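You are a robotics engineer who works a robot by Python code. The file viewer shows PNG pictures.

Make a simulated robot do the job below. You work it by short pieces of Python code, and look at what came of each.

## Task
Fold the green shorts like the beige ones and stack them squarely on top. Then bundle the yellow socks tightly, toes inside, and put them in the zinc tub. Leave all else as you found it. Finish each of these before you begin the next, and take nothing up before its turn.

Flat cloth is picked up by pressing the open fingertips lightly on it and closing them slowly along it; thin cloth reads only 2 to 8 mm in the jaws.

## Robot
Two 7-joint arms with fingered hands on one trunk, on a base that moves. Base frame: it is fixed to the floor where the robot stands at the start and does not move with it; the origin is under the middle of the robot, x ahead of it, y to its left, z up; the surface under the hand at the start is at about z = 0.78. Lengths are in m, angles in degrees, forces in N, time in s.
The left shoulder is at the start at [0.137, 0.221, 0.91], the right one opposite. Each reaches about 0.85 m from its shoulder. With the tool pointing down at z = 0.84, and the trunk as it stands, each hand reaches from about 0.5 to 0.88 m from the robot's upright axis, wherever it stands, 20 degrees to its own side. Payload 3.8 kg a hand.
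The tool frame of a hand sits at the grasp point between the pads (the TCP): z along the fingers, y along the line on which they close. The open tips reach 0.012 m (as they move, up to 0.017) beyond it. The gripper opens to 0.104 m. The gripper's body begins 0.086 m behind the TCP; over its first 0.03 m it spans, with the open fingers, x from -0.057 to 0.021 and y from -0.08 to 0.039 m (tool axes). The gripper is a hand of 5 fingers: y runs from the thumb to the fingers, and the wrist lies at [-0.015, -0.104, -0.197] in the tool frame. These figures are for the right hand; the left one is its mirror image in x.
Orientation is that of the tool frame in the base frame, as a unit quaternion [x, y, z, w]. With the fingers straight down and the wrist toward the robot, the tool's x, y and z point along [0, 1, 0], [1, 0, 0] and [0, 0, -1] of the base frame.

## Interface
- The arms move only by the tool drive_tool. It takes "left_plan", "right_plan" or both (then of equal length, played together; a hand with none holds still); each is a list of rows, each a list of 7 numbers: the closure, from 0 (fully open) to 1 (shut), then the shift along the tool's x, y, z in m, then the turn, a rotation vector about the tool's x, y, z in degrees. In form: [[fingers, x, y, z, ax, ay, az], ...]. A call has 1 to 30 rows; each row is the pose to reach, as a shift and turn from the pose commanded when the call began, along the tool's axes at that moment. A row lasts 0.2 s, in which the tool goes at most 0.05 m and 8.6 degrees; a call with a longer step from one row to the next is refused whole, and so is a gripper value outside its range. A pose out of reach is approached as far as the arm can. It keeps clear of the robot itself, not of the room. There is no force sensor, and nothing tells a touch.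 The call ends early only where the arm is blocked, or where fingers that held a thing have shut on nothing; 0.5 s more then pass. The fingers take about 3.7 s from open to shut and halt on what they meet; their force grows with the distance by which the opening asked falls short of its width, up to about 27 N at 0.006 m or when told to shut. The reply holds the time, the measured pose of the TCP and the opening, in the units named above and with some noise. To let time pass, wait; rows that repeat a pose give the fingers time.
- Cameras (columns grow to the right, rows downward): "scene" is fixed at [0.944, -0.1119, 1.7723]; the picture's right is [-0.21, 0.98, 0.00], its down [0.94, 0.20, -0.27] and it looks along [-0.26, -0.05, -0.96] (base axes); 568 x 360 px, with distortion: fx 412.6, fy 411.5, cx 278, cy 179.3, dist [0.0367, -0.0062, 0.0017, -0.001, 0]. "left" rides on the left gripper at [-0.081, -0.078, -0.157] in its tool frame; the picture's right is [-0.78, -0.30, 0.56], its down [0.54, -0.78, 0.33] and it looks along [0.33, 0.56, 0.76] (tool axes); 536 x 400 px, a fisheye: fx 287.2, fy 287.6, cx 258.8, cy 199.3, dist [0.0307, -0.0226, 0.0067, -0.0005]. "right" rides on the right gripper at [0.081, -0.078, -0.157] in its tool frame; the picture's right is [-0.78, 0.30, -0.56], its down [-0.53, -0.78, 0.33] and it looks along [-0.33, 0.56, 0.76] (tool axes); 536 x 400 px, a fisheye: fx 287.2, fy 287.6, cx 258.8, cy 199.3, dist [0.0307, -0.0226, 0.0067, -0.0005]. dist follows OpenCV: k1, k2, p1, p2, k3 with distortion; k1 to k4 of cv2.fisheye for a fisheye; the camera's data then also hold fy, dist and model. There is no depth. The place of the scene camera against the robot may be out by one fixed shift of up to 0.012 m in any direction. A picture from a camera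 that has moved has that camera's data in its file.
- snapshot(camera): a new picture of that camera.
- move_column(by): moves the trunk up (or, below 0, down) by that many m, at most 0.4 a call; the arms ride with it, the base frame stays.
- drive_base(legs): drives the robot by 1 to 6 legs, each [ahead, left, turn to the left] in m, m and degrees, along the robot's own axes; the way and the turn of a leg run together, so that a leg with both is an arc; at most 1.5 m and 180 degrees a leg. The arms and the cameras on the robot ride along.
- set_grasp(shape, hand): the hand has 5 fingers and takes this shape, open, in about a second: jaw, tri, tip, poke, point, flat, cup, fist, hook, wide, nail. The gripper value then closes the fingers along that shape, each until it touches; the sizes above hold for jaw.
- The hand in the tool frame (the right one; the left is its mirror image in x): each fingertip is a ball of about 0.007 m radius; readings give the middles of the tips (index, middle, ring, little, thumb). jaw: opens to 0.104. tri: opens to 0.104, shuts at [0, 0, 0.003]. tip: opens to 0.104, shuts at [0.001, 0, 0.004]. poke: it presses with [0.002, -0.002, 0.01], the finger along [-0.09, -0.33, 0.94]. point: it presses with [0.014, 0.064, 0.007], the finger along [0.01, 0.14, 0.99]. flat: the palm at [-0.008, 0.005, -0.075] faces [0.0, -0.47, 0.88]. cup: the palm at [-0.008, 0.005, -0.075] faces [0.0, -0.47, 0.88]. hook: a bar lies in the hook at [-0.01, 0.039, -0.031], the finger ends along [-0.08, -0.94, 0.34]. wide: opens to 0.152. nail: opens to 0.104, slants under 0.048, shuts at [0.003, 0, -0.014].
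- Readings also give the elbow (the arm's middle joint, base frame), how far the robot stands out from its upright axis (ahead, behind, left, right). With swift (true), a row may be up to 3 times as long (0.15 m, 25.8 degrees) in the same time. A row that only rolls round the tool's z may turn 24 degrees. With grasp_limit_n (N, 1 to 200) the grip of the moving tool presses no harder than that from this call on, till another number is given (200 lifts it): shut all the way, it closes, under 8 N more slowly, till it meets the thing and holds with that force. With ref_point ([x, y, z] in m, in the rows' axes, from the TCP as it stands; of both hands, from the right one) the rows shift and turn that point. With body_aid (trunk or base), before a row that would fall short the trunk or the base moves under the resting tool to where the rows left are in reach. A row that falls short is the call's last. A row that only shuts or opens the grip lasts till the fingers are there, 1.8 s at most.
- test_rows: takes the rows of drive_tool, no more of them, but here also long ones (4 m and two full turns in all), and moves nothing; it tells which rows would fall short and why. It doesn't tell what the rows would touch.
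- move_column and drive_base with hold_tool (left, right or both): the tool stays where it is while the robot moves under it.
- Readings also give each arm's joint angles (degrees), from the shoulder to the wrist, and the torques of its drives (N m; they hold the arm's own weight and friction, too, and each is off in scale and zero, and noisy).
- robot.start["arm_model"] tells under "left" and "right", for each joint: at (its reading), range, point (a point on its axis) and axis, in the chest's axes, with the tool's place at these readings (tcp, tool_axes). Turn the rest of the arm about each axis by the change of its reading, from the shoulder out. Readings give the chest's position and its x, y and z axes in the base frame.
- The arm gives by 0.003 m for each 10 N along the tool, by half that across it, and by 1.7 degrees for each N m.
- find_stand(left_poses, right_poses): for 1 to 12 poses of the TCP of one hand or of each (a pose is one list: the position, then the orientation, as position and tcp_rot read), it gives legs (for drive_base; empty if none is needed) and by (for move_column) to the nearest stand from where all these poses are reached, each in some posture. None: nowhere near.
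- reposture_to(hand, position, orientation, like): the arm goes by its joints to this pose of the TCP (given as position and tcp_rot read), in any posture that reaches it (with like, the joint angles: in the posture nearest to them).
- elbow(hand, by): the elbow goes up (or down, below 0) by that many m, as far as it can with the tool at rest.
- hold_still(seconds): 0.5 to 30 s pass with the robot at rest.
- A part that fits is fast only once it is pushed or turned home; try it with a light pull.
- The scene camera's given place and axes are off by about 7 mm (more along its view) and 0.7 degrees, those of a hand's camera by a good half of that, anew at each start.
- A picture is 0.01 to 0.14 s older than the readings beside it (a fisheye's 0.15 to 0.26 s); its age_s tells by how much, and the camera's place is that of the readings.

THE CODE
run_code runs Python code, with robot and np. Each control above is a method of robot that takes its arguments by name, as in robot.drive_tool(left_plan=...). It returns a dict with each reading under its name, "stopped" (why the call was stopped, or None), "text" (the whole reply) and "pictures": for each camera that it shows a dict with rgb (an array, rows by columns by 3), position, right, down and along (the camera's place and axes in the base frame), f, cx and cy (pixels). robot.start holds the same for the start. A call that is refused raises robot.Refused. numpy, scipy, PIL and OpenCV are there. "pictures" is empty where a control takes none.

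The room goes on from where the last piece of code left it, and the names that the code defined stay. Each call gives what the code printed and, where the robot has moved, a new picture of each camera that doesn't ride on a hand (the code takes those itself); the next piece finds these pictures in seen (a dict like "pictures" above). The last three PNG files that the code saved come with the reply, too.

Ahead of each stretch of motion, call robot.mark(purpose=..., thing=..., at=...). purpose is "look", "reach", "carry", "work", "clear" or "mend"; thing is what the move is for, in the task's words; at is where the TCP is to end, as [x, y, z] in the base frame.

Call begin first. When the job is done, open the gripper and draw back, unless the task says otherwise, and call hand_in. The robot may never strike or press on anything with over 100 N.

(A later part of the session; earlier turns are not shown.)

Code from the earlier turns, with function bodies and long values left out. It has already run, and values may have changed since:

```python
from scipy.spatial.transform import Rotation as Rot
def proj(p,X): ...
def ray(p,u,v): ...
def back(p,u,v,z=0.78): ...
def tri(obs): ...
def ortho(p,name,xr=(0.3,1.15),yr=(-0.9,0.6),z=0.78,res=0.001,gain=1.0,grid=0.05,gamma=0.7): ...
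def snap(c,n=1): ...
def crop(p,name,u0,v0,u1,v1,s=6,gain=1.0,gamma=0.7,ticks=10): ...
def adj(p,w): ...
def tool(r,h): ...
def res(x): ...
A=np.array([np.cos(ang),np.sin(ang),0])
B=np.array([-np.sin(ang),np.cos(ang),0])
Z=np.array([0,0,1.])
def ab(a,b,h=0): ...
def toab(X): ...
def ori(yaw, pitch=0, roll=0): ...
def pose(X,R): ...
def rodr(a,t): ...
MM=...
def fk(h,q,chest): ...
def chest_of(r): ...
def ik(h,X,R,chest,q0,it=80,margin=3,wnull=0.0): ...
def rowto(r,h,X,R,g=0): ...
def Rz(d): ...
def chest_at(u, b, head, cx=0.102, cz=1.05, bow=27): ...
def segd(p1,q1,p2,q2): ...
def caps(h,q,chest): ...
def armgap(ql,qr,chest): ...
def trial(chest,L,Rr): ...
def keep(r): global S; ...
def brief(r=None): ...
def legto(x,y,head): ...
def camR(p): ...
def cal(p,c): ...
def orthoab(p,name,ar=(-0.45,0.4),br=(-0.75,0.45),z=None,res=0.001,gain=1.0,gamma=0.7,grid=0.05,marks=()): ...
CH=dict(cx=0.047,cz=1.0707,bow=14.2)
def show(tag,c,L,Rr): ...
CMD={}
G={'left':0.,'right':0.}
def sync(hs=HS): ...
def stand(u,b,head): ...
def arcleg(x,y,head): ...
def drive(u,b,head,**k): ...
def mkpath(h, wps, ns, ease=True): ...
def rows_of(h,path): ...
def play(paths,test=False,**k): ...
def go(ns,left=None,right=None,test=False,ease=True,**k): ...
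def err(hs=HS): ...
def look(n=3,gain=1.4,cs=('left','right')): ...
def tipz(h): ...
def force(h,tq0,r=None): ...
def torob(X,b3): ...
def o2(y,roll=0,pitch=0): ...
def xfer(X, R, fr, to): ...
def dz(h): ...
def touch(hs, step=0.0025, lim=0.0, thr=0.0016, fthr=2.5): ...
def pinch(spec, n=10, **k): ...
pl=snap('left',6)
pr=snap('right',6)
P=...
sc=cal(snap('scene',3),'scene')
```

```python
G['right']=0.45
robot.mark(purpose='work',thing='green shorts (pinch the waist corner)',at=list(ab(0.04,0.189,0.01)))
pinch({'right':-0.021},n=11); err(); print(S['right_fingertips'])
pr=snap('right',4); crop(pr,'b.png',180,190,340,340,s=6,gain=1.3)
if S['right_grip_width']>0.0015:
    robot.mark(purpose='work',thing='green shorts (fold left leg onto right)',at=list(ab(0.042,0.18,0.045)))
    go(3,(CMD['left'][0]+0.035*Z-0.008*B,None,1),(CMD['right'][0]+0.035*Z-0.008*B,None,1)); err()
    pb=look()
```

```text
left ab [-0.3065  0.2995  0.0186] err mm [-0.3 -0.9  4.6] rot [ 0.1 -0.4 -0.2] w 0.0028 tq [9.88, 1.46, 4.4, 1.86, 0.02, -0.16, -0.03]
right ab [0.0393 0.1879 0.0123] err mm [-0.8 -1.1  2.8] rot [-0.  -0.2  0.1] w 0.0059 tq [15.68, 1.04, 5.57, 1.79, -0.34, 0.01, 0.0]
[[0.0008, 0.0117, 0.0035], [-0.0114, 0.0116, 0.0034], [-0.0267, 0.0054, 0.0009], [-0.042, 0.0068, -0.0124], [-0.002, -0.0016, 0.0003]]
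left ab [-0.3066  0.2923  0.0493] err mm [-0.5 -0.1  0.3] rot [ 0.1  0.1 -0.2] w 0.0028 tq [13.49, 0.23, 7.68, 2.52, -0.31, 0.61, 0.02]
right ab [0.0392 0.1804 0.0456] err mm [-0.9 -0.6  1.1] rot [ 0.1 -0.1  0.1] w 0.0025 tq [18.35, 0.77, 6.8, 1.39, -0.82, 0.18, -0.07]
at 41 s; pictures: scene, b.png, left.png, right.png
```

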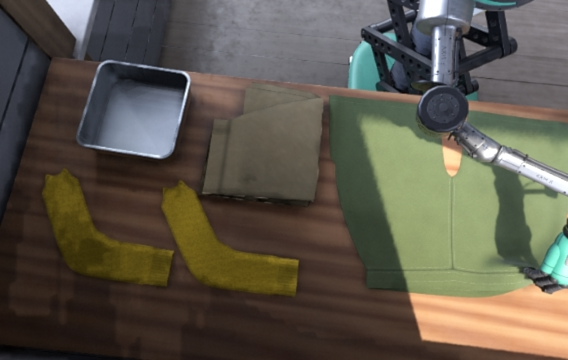

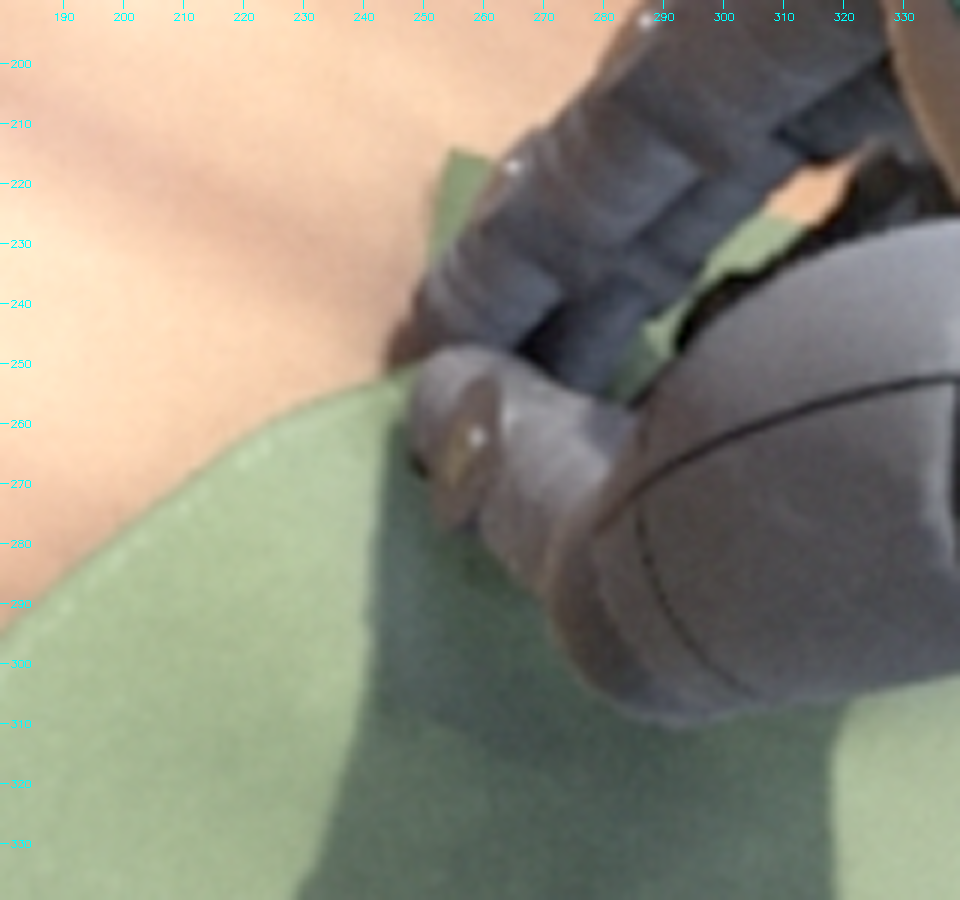

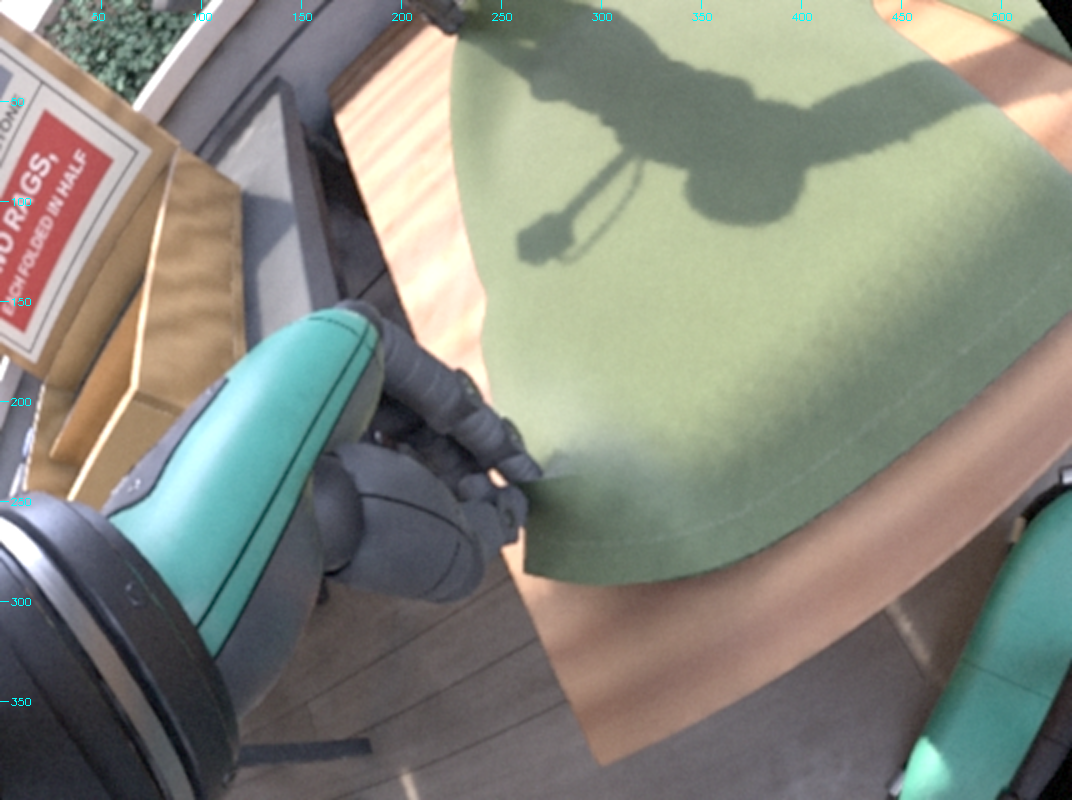

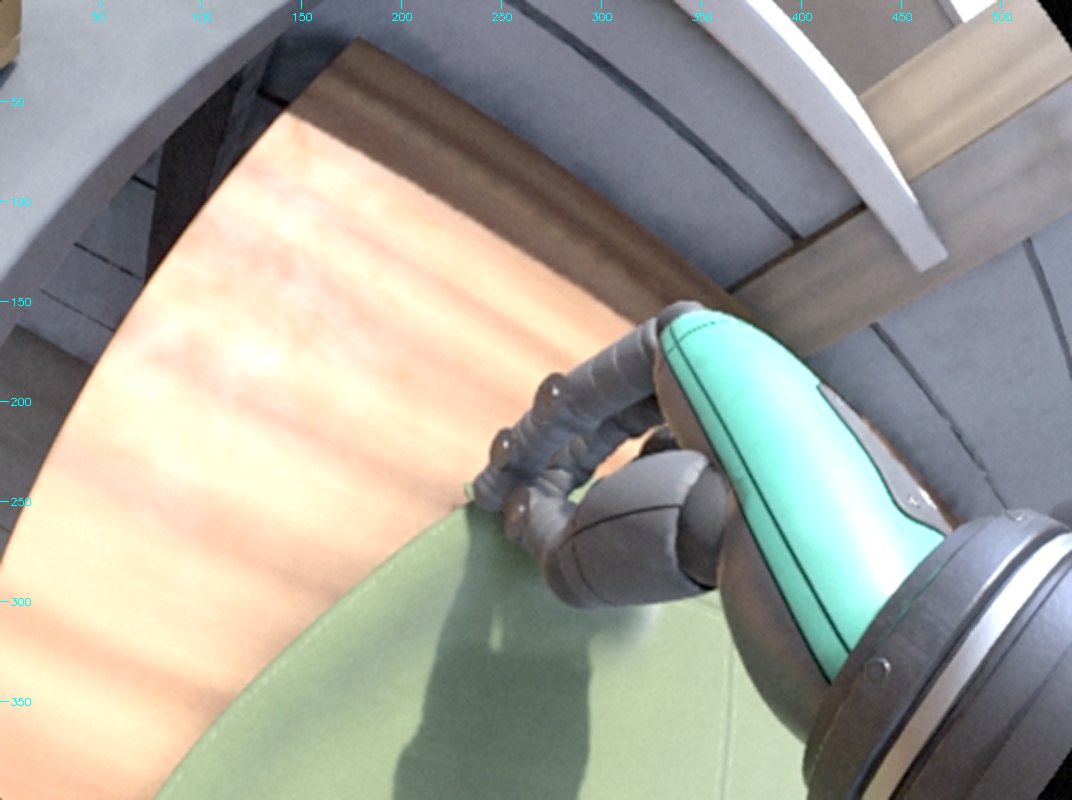

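```python
ST2=(0.085,-0.49,50)
m1=((ab(-0.29,0.205,0.17),o2(-8,15)),(ab(0.056,0.14,0.10),o2(-10,20,3)))
now=S['robot x, y, heading']
m2=[xfer(*m,now,stand(*ST2)) for m in m1]; print([toab(m[0]) for m in m2])
qs={h:np.array(S[h+'_joint angles']) for h in MM}
print(show('end',chest_at(*ST2,**CH),(ab(-0.307,-0.28,0.05),o2(5,45)),(ab(0.04,-0.175,0.045),o2(8,60))))
t=go([3,4],[(ab(-0.30,0.26,0.12),o2(-6,7),1),(*m1[0],1)],[(ab(0.048,0.162,0.078),o2(-9,10,3),1),(*m1[1],1)],test=True)
if 'every row' in t:
    go([3,4],[(ab(-0.30,0.26,0.12),o2(-6,7),1),(*m1[0],1)],[(ab(0.048,0.162,0.078),o2(-9,10,3),1),(*m1[1],1)]); err()
    pb=look(cs=('left','right','scene'))
```

```text
[array([-0.332 , -0.2015,  0.17  ]), array([ 0.0164, -0.1509,  0.1   ])]
end: eL0 (106,-110) eR0 (89,-19) g0.07
left max step 0.028 2.8
right max step 0.0139 3.9
every row is in reach
left fingertips at the last pose, as now bent (base frame): [[0.438, 0.437, 0.943], [0.434, 0.452, 0.949], [0.431, 0.466, 0.955], [0.435, 0.477, 0.97], [0.429, 0.443, 0.951]]
right fingertips at the last pose, as now bent (base frame): [[0.782, 0.418, 0.879], [0.788, 0.4, 0.871], [0.779, 0.384, 0.869], [0.78, 0.365, 0.875], [0.782, 0.409, 0.881]]
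left ab [-0.2902  0.2049  0.171 ] err mm [-0.2 -0.1  1. ] rot [ 0.2 -0.1  0.1] w 0.0028 tq [13.33, 0.28, 7.93, 0.9, -0.67, 0.36, 0.06]
right ab [0.0555 0.1391 0.1007] err mm [-0.4 -1.   0.7] rot [-0.1 -0.1  0.1] w 0.0025 tq [15.89, 3.14, 7.62, 1.28, -0.72, 0.53, -0.04]
at 43 s; pictures: scene, left.png, right.png, scene.png
```

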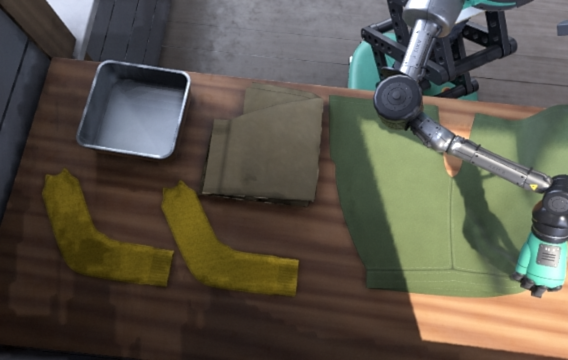

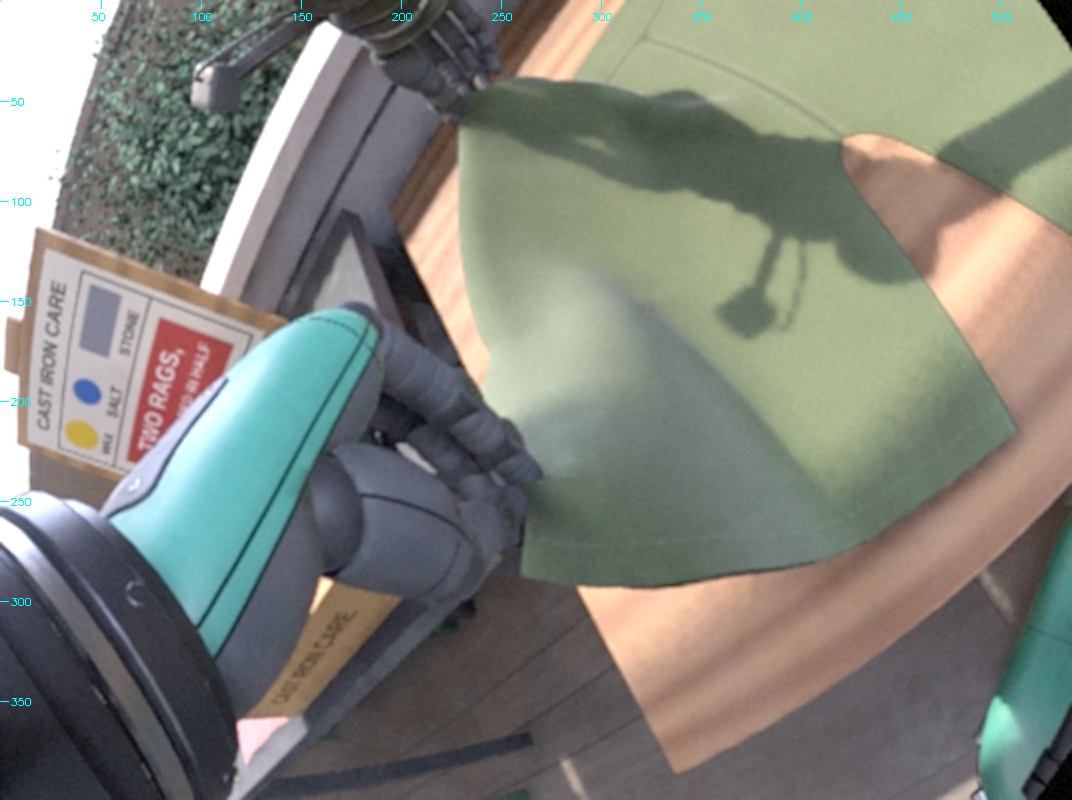

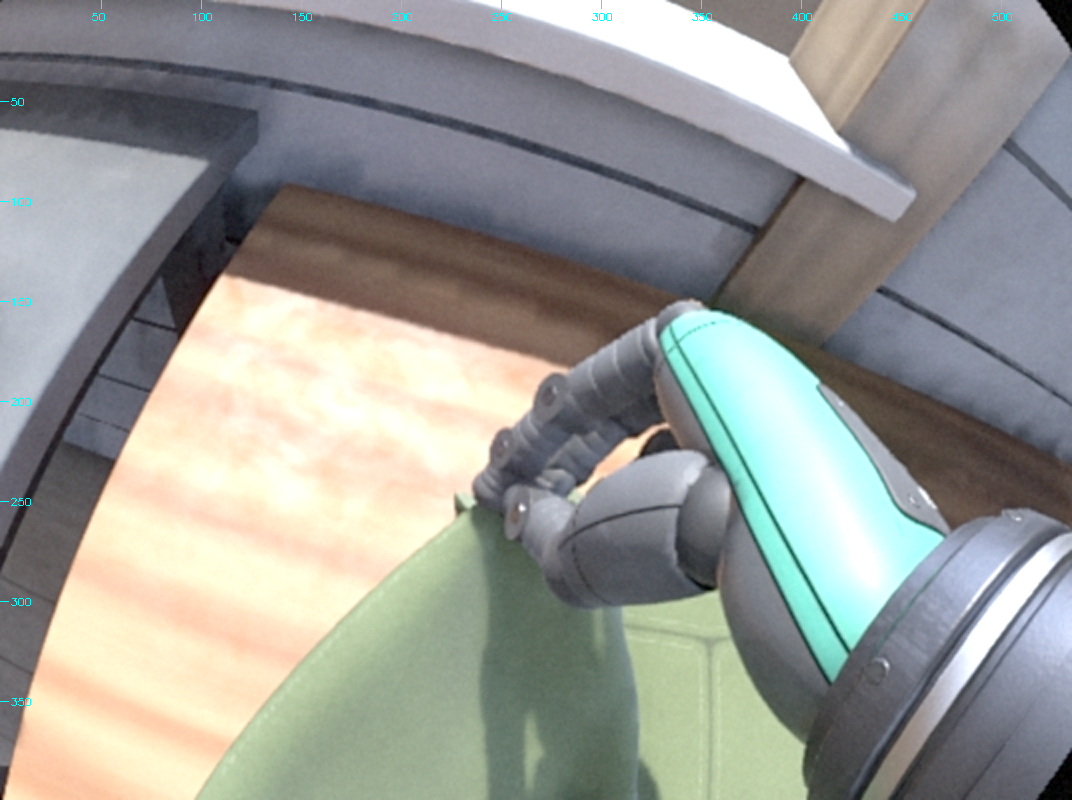

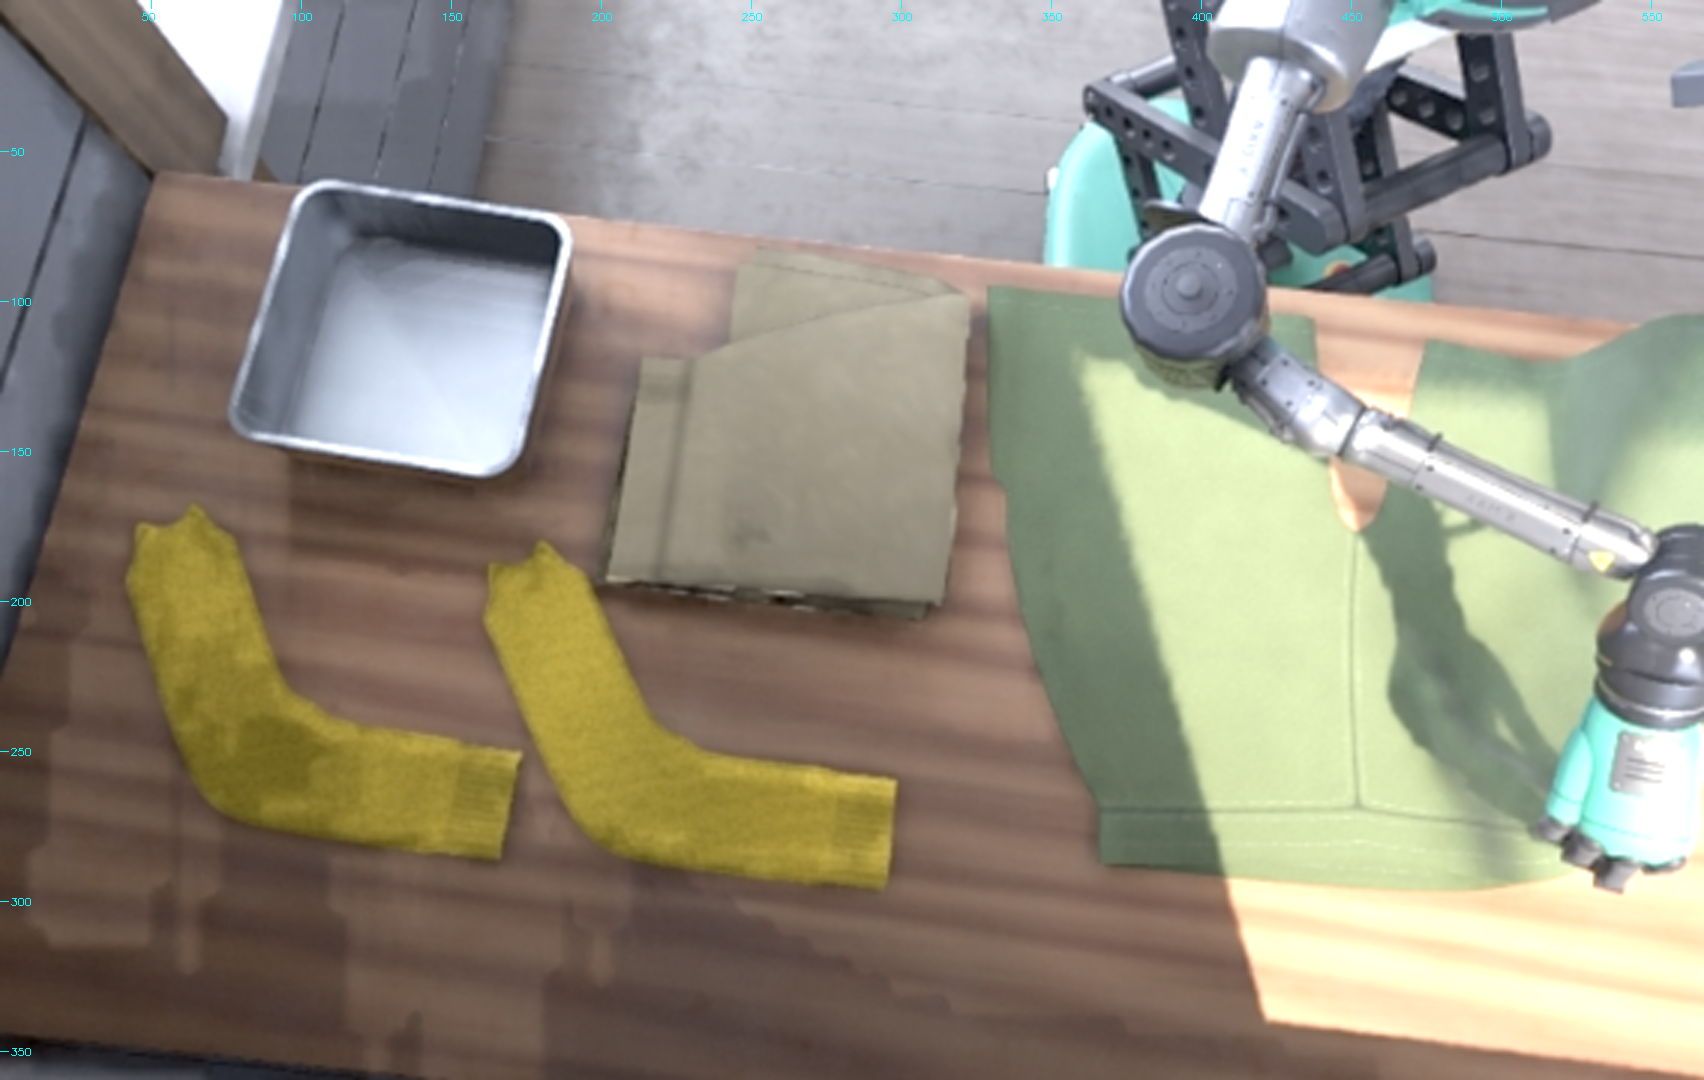

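```python
robot.mark(purpose='work',thing='green shorts (fold left leg onto right)',at=list(ab(0.02,-0.15,0.10)))
drive(0.09,-0.475,49); brief()
pb=look(cs=('left','right','scene'))
```

```text
left [0.4362, 0.0357, 0.947] ab [-0.3218 -0.1983  0.17  ] w 0.0028 q [98.9, 16.0, -72.2, 117.3, 53.7, -97.3, 48.3] elb [0.1041, 0.1699, 1.0459]
right [0.7781, 0.1209, 0.8768] ab [ 0.0269 -0.1475  0.0998] w 0.0025 q [77.2, 50.3, -53.9, 87.1, 39.6, -73.0, 77.7] elb [0.6341, -0.3061, 0.985]
base [0.1242, -0.288, 55.8] chest [0.1486, -0.2529, 1.0717] [0.5439, 0.8029, -0.2438] t 46.9 [0.73, 0.38, 0.34, 0.51]
at 47 s; pictures: scene, left.png, right.png, scene.png
```

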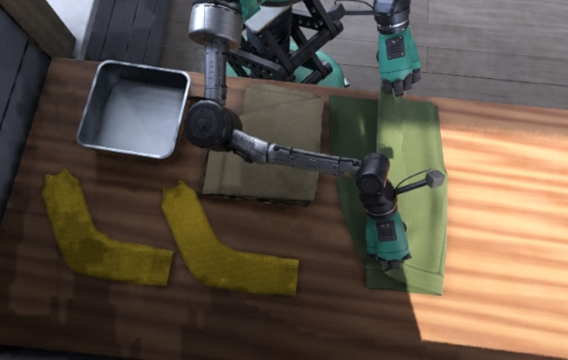

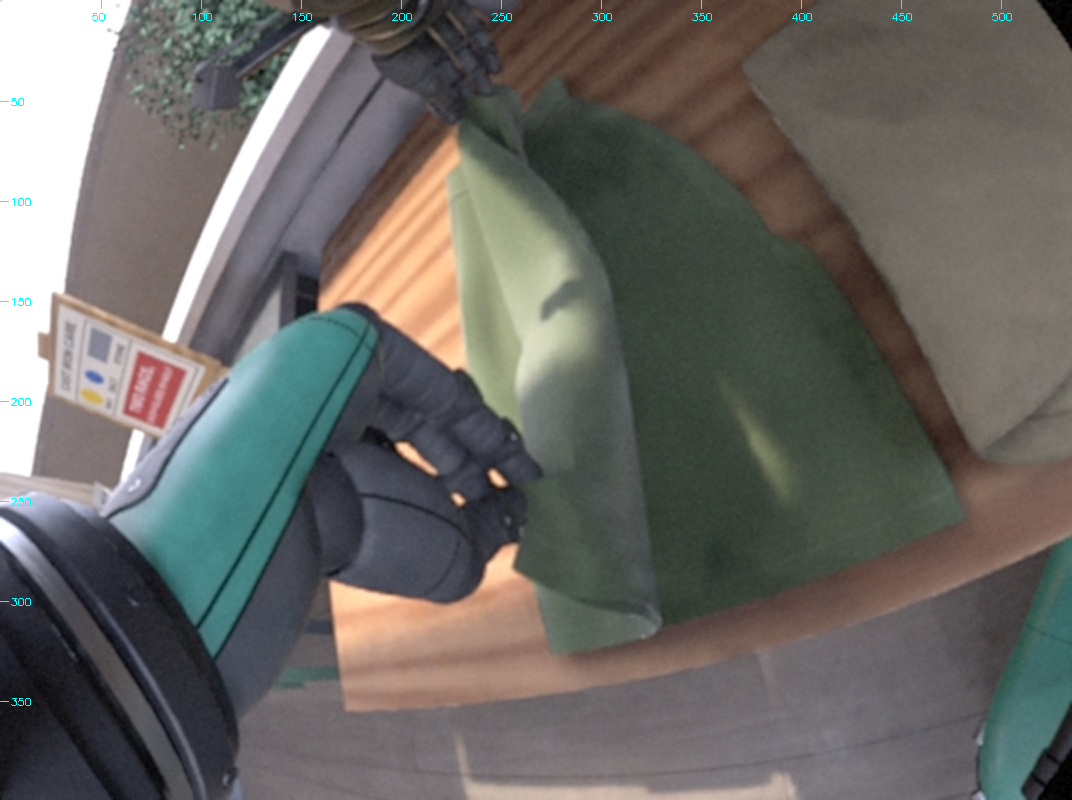

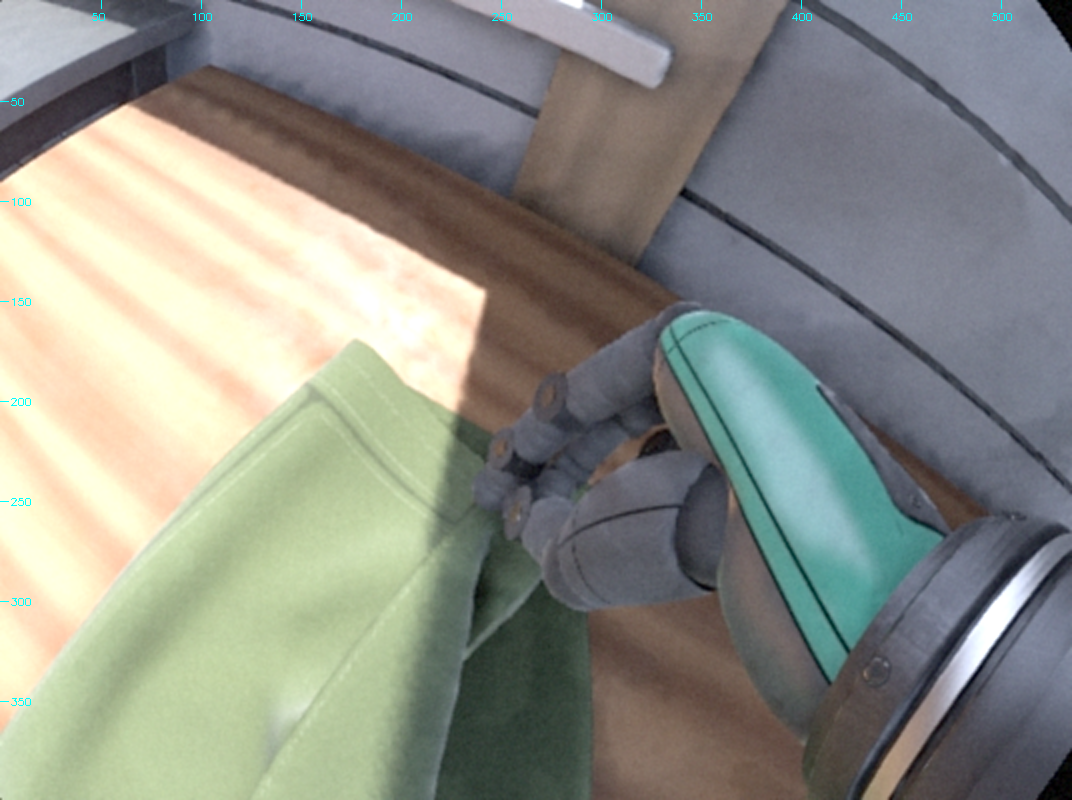

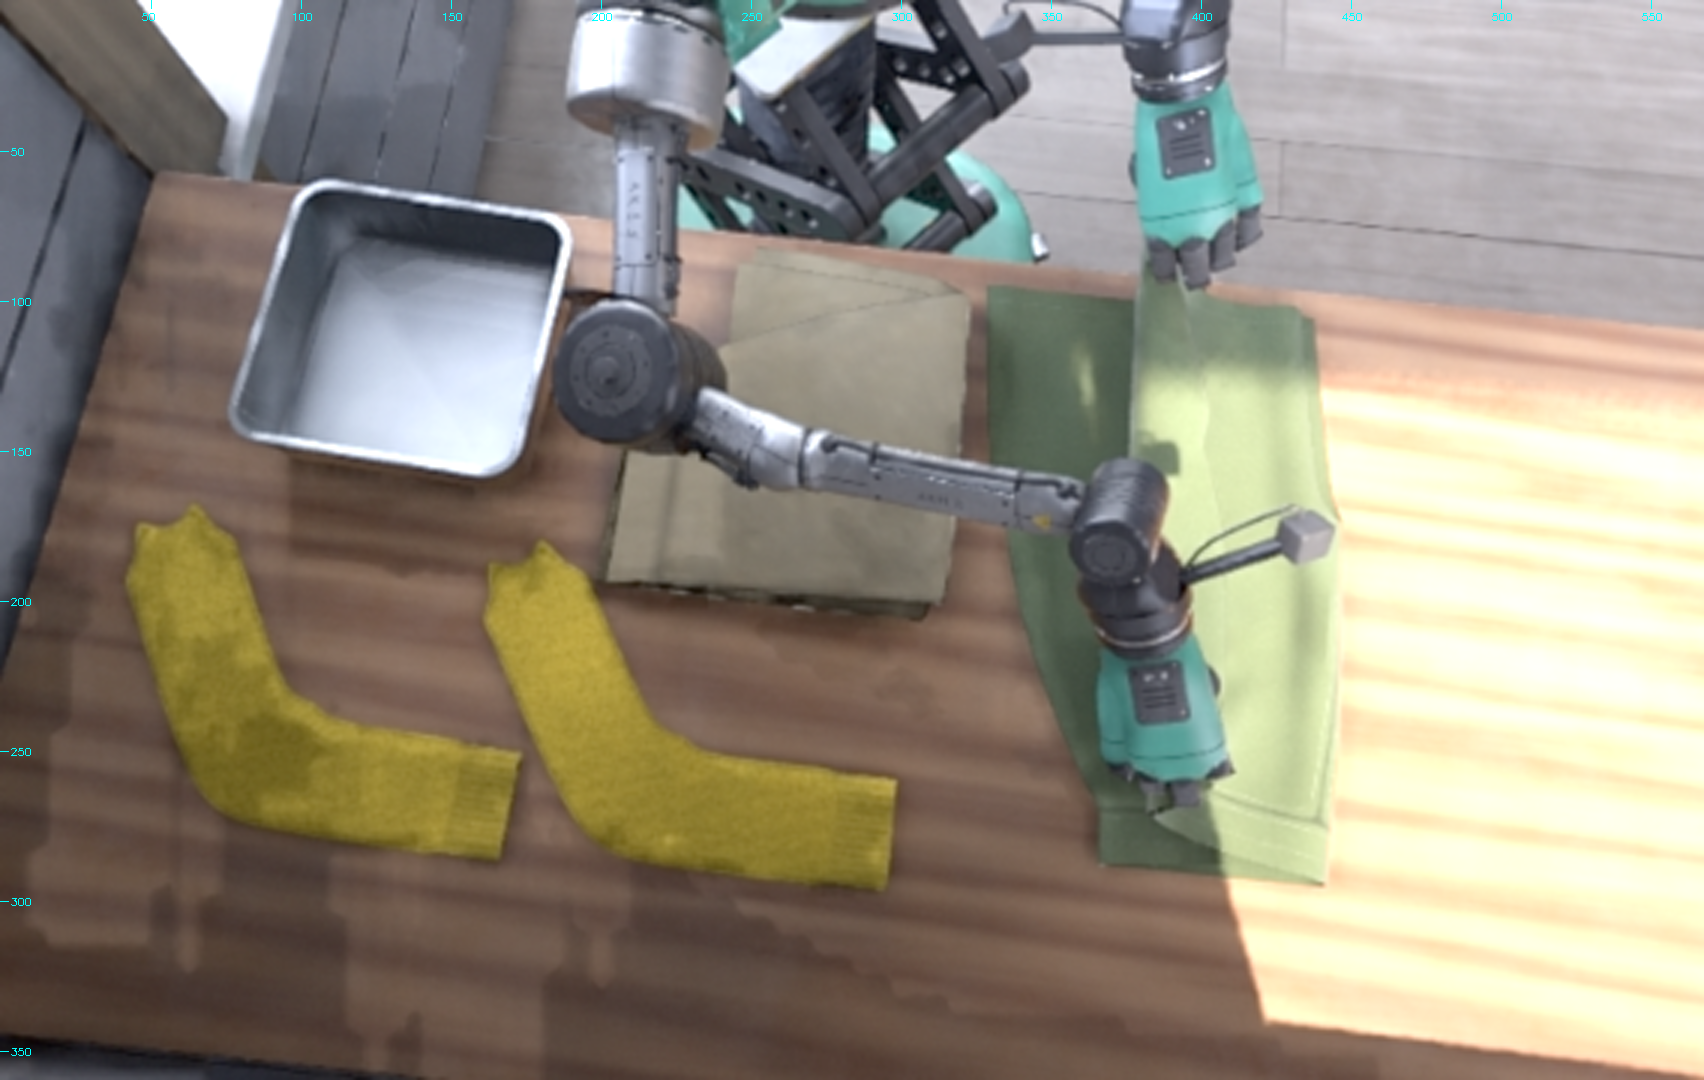

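```python
qs={h:np.array(S[h+'_joint angles']) for h in MM}; ch=chest_of(S)
for roll in(45,60,70):
    for pit in(0,-15,15):
      for yw in(5,-10):
        R=Rot.from_rotvec(A*np.radians(roll))*o2(yw,0,pit)
        Rr_=Rot.from_rotvec(A*np.radians(75))*o2(8,0,3)
        X=ab(-0.32,-0.262,0.065)
        print(roll,pit,yw,show('',ch,(X,R),(ab(0.045,-0.17,0.055),Rr_)),'cam',toab(X+R.apply([-0.081,-0.078,-0.157])).round(3))
sc=pb['scene']; _=orthoab(sc,'c.png',gain=1.2,ar=(-0.42,0.2),br=(-0.45,0.1),res=0.0007,z=0.785)
```

```text
45 0 5 : eL0 (116,-107) eR0 (91,-15) g0.08 cam [-0.391 -0.435  0.114]
45 0 -10 : eL0 (117,-100) eR0 (91,-15) g0.09 cam [-0.411 -0.42   0.129]
45 -15 5 : eL0 (103,-112) eR0 (91,-15) g0.07 cam [-0.348 -0.443  0.127]
45 -15 -10 : eL0 (103,-108) eR0 (91,-15) g0.08 cam [-0.368 -0.436  0.134]
45 15 5 : eL0 (125,-101) eR0 (91,-15) g0.11 cam [-0.428 -0.419  0.094]
45 15 -10 : eL0 (127,-89) eR0 (91,-15) g0.12 cam [-0.448 -0.397  0.116]
60 0 5 : eL0 (111,-112) eR0 (91,-15) g0.06 cam [-0.391 -0.442  0.068]
60 0 -10 : eL0 (112,-107) eR0 (91,-15) g0.07 cam [-0.411 -0.431  0.086]
60 -15 5 : eL9 (100,-112) eR0 (91,-15) g0.05 cam [-0.348 -0.453  0.078]
60 -15 -10 : eL0 (98,-112) eR0 (91,-15) g0.05 cam [-0.368 -0.448  0.087]
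60 15 5 : eL0 (121,-109) eR0 (91,-15) g0.11 cam [-0.428 -0.421  0.052]
60 15 -10 : eL0 (124,-98) eR0 (91,-15) g0.10 cam [-0.448 -0.406  0.079]
70 0 5 : eL13 (110,-112) eR0 (91,-15) g0.07 cam [-0.391 -0.439  0.036]
70 0 -10 : eL0 (109,-112) eR0 (91,-15) g0.06 cam [-0.411 -0.432  0.056]
70 -15 5 : eL33 (103,-112) eR0 (91,-15) g0.06 cam [-0.348 -0.452  0.045]
70 -15 -10 : eL23 (100,-112) eR0 (91,-15) g0.05 cam [-0.368 -0.449  0.054]
70 15 5 : eL0 (118,-112) eR0 (91,-15) g0.11 cam [-0.428 -0.417  0.025]
70 15 -10 : eL0 (121,-104) eR0 (91,-15) g0.10 cam [-0.448 -0.406  0.054]
at 47 s; pictures: c.png
```

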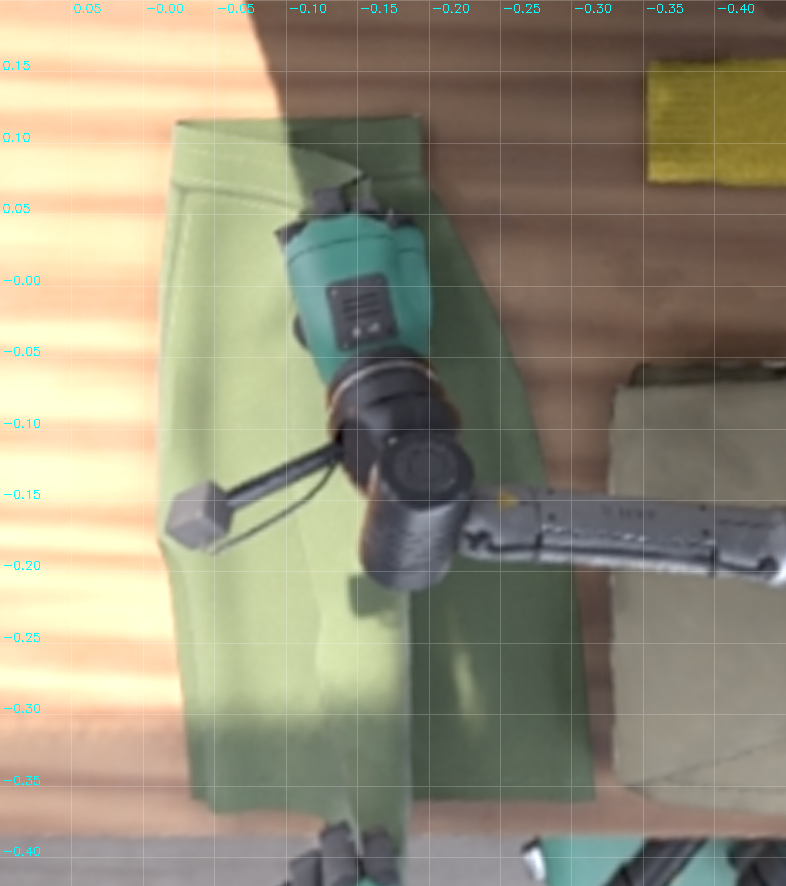

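```python
def rA(d): return Rot.from_rotvec(A*np.radians(d))
RL=rA(60)*o2(-8,0,8); RR=rA(72)*o2(8,0,3)
L=[(ab(-0.322,-0.185,0.15),RL,1)]; Rr=[(ab(0.04,-0.118,0.09),RR,1)]
t=go(10,L,Rr,test=True)
if 'every row' in t:
    go(10,L,Rr); err(); brief()
    pb=look(); sc=cal(snap('scene',3),'scene'); _=orthoab(sc,'c.png',gain=1.2,ar=(-0.42,0.2),br=(-0.45,0.1),res=0.0007,z=0.785)
```

```text
left max step 0.003 6.2
right max step 0.0042 6.5
every row is in reach
left fingertips at the last pose, as now bent (base frame): [[0.445, 0.048, 0.922], [0.442, 0.055, 0.937], [0.44, 0.061, 0.951], [0.444, 0.058, 0.97], [0.437, 0.048, 0.932]]
right fingertips at the last pose, as now bent (base frame): [[0.79, 0.156, 0.876], [0.801, 0.152, 0.858], [0.796, 0.143, 0.843], [0.801, 0.127, 0.832], [0.792, 0.149, 0.87]]
left ab [-0.3218 -0.1862  0.1501] err mm [ 0.3 -1.1  0.1] rot [-0.1 -0.  -0.1] w 0.0028 tq [12.59, 1.19, 7.42, 0.22, -0.93, -0.26, 0.09]
right ab [ 0.0398 -0.1193  0.0906] err mm [-0.  -1.4  0.6] rot [-0.1  0.2 -0.2] w 0.0006 tq [13.84, 6.59, 6.79, 3.71, -0.55, 0.64, -0.05]
left [0.435, 0.0478, 0.9271] ab [-0.3218 -0.1862  0.1501] w 0.0028 q [110.9, 11.1, -97.0, 126.2, 30.1, -97.8, 30.9] elb [0.1271, 0.1569, 1.0937]
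right [0.7882, 0.1502, 0.8676] ab [ 0.0398 -0.1193  0.0906] w 0.0006 q [41.4, 47.3, -29.1, 90.0, -2.6, -24.0, 128.6] elb [0.5891, -0.363, 0.889]
base [0.1242, -0.2882, 55.8] chest [0.1487, -0.2546, 1.072] [0.544, 0.8032, -0.2426] t 50.6 [0.76, 0.38, 0.34, 0.5]
at 51 s; pictures: scene, left.png, right.png, c.png
```

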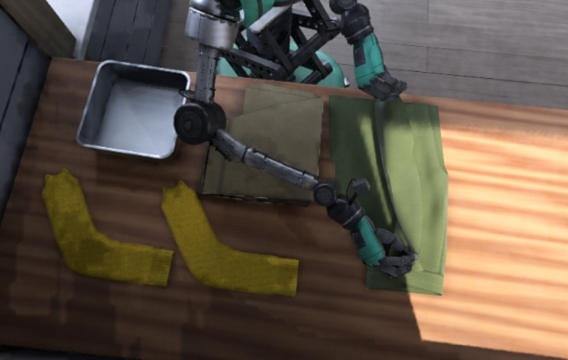

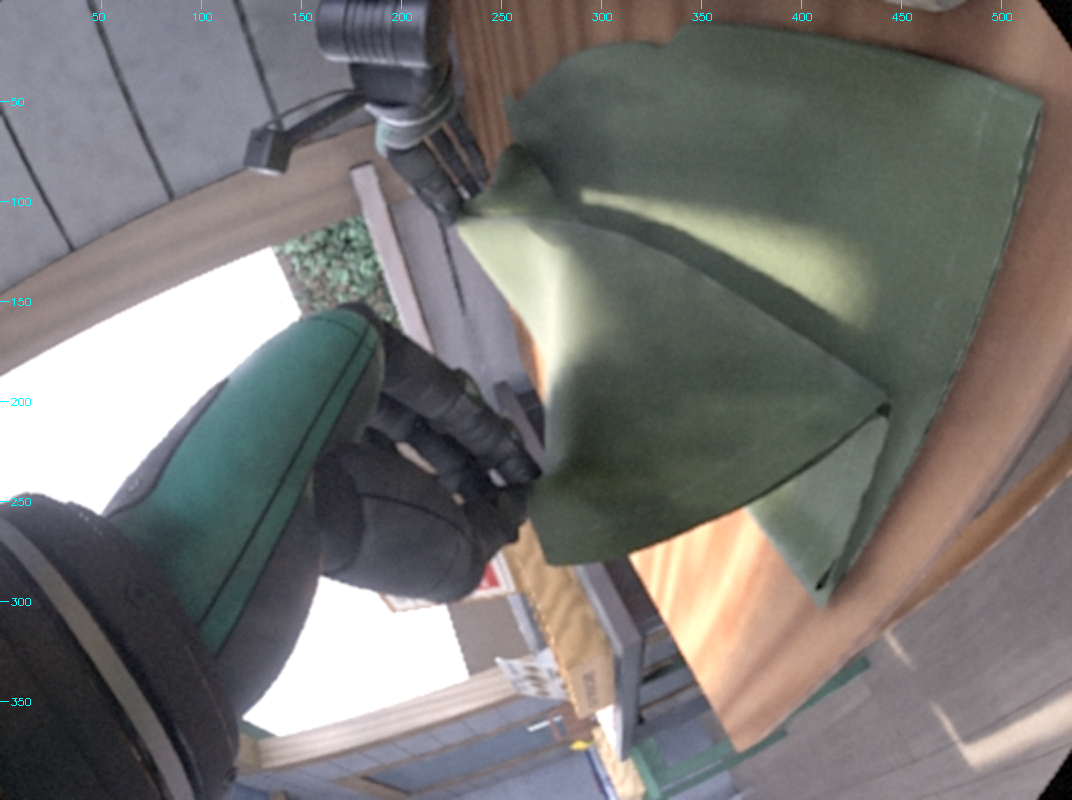

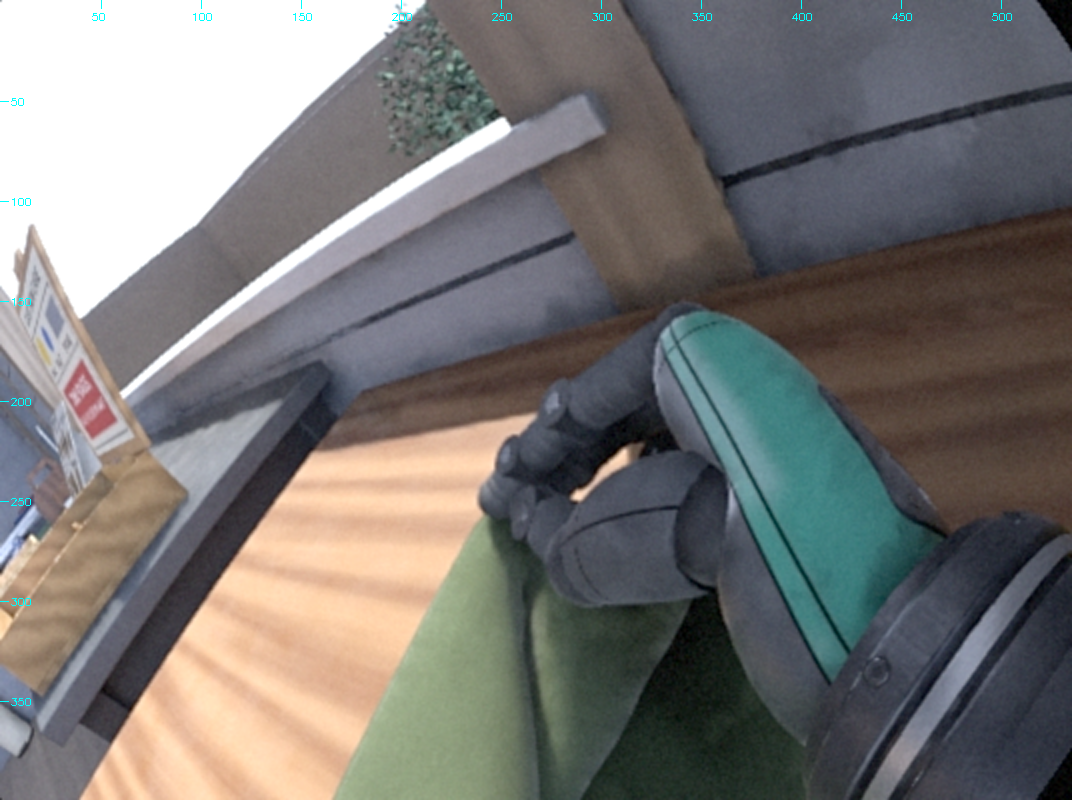

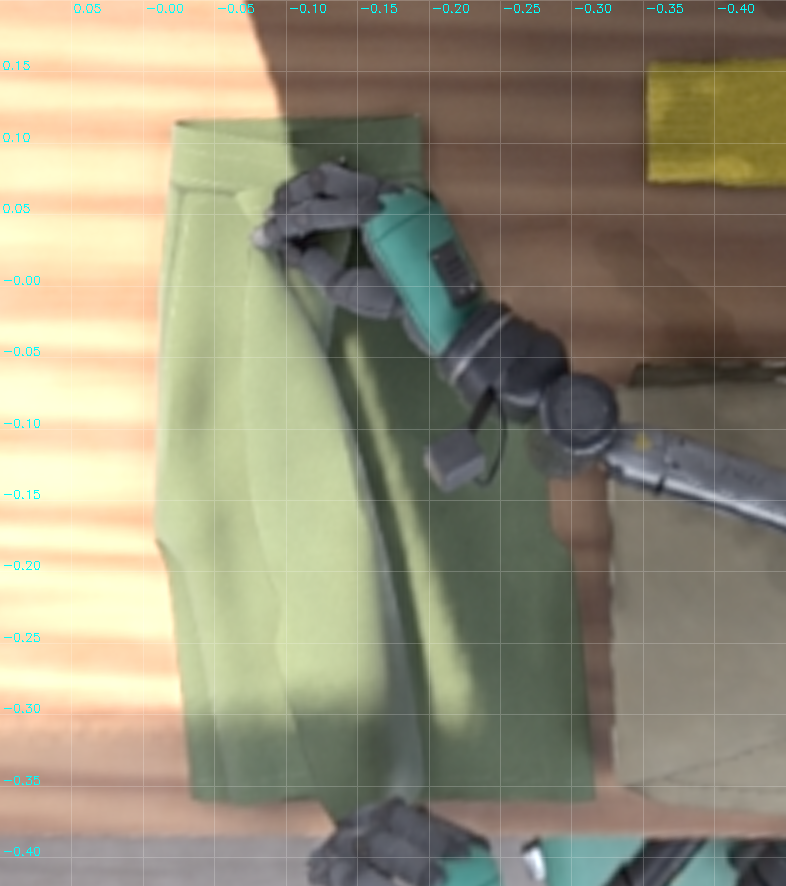

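```python
robot.mark(purpose='mend',thing='green shorts (bring the crease back to the seam)',at=list(ab(0.04,0.003,0.19)))
keep(robot.elbow(hand='right',by=0.10)); print(S['right_elbow'],S['right_grip_width'],S['right_joint angles']); err()
RL2=rA(45)*o2(-6,0,5); RR2=rA(55)*o2(3,0,3)
L=[(ab(-0.318,-0.04,0.30),RL2,1),(ab(-0.318,0.003,0.30),RL2,1)]; Rr=[(ab(0.038,-0.03,0.195),RR2,1),(ab(0.038,0.006,0.187),RR2,1)]
t=go([7,3],L,Rr,test=True)
if 'every row' in t:
    go([7,3],L,Rr); err(); brief()
    pb=look(); sc=cal(snap('scene',3),'scene'); _=orthoab(sc,'c.png',gain=1.2,ar=(-0.45,0.2),br=(-0.45,0.25),res=0.0007,z=0.785)
```

```text
[0.6329, -0.3659, 0.9749] 0.0003 [69.3, 61.2, -71.3, 90.3, -20.2, -28.3, 171.6]
left ab [-0.3218 -0.1862  0.15  ] err mm [ 0.3 -1.1  0. ] rot [-0.1 -0.  -0.1] w 0.0028 tq [13.17, 1.08, 7.62, 0.45, -0.9, -0.35, 0.03]
right ab [ 0.0394 -0.1193  0.0908] err mm [-0.4 -1.4  0.8] rot [-0.   0.1 -0.4] w 0.0003 tq [13.92, 5.7, 8.73, 1.51, -0.61, -0.33, -0.11]
left max step 0.0395 2.7
right max step 0.026 3.1
every row is in reach
left fingertips at the last pose, as now bent (base frame): [[0.431, 0.235, 1.071], [0.427, 0.245, 1.085], [0.424, 0.254, 1.097], [0.427, 0.256, 1.116], [0.422, 0.236, 1.082]]
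right fingertips at the last pose, as now bent (base frame): [[0.775, 0.279, 0.97], [0.787, 0.271, 0.953], [0.779, 0.258, 0.943], [0.783, 0.24, 0.937], [0.779, 0.271, 0.965]]
left ab [-0.318   0.0015  0.3005] err mm [ 0.1 -1.5  0.5] rot [ 0.2 -0.  -0. ] w 0.0028 tq [15.79, 0.8, 8.25, -0.47, -0.74, 0.47, 0.1]
right ab [0.0375 0.005  0.1883] err mm [-0.4 -1.   1.3] rot [ 0.3  0.  -0.1] w 0.0003 tq [19.1, 0.41, 7.66, 0.31, -0.71, 0.55, -0.11]
left [0.4201, 0.2349, 1.0775] ab [-0.318   0.0015  0.3005] w 0.0028 q [115.2, 34.2, -74.1, 106.2, 58.5, -78.7, -1.2] elb [0.0122, 0.1878, 1.1189]
right [0.7735, 0.2737, 0.9653] ab [0.0375 0.005  0.1883] w 0.0003 q [97.4, 38.1, -79.5, 68.6, 34.2, -44.0, 119.1] elb [0.6219, -0.2298, 1.038]
base [0.1242, -0.2882, 55.8] chest [0.1489, -0.254, 1.0712] [0.5438, 0.803, -0.2439] t 56.5 [0.85, 0.38, 0.43, 0.45]
at 59 s; pictures: scene, left.png, right.png, c.png
```

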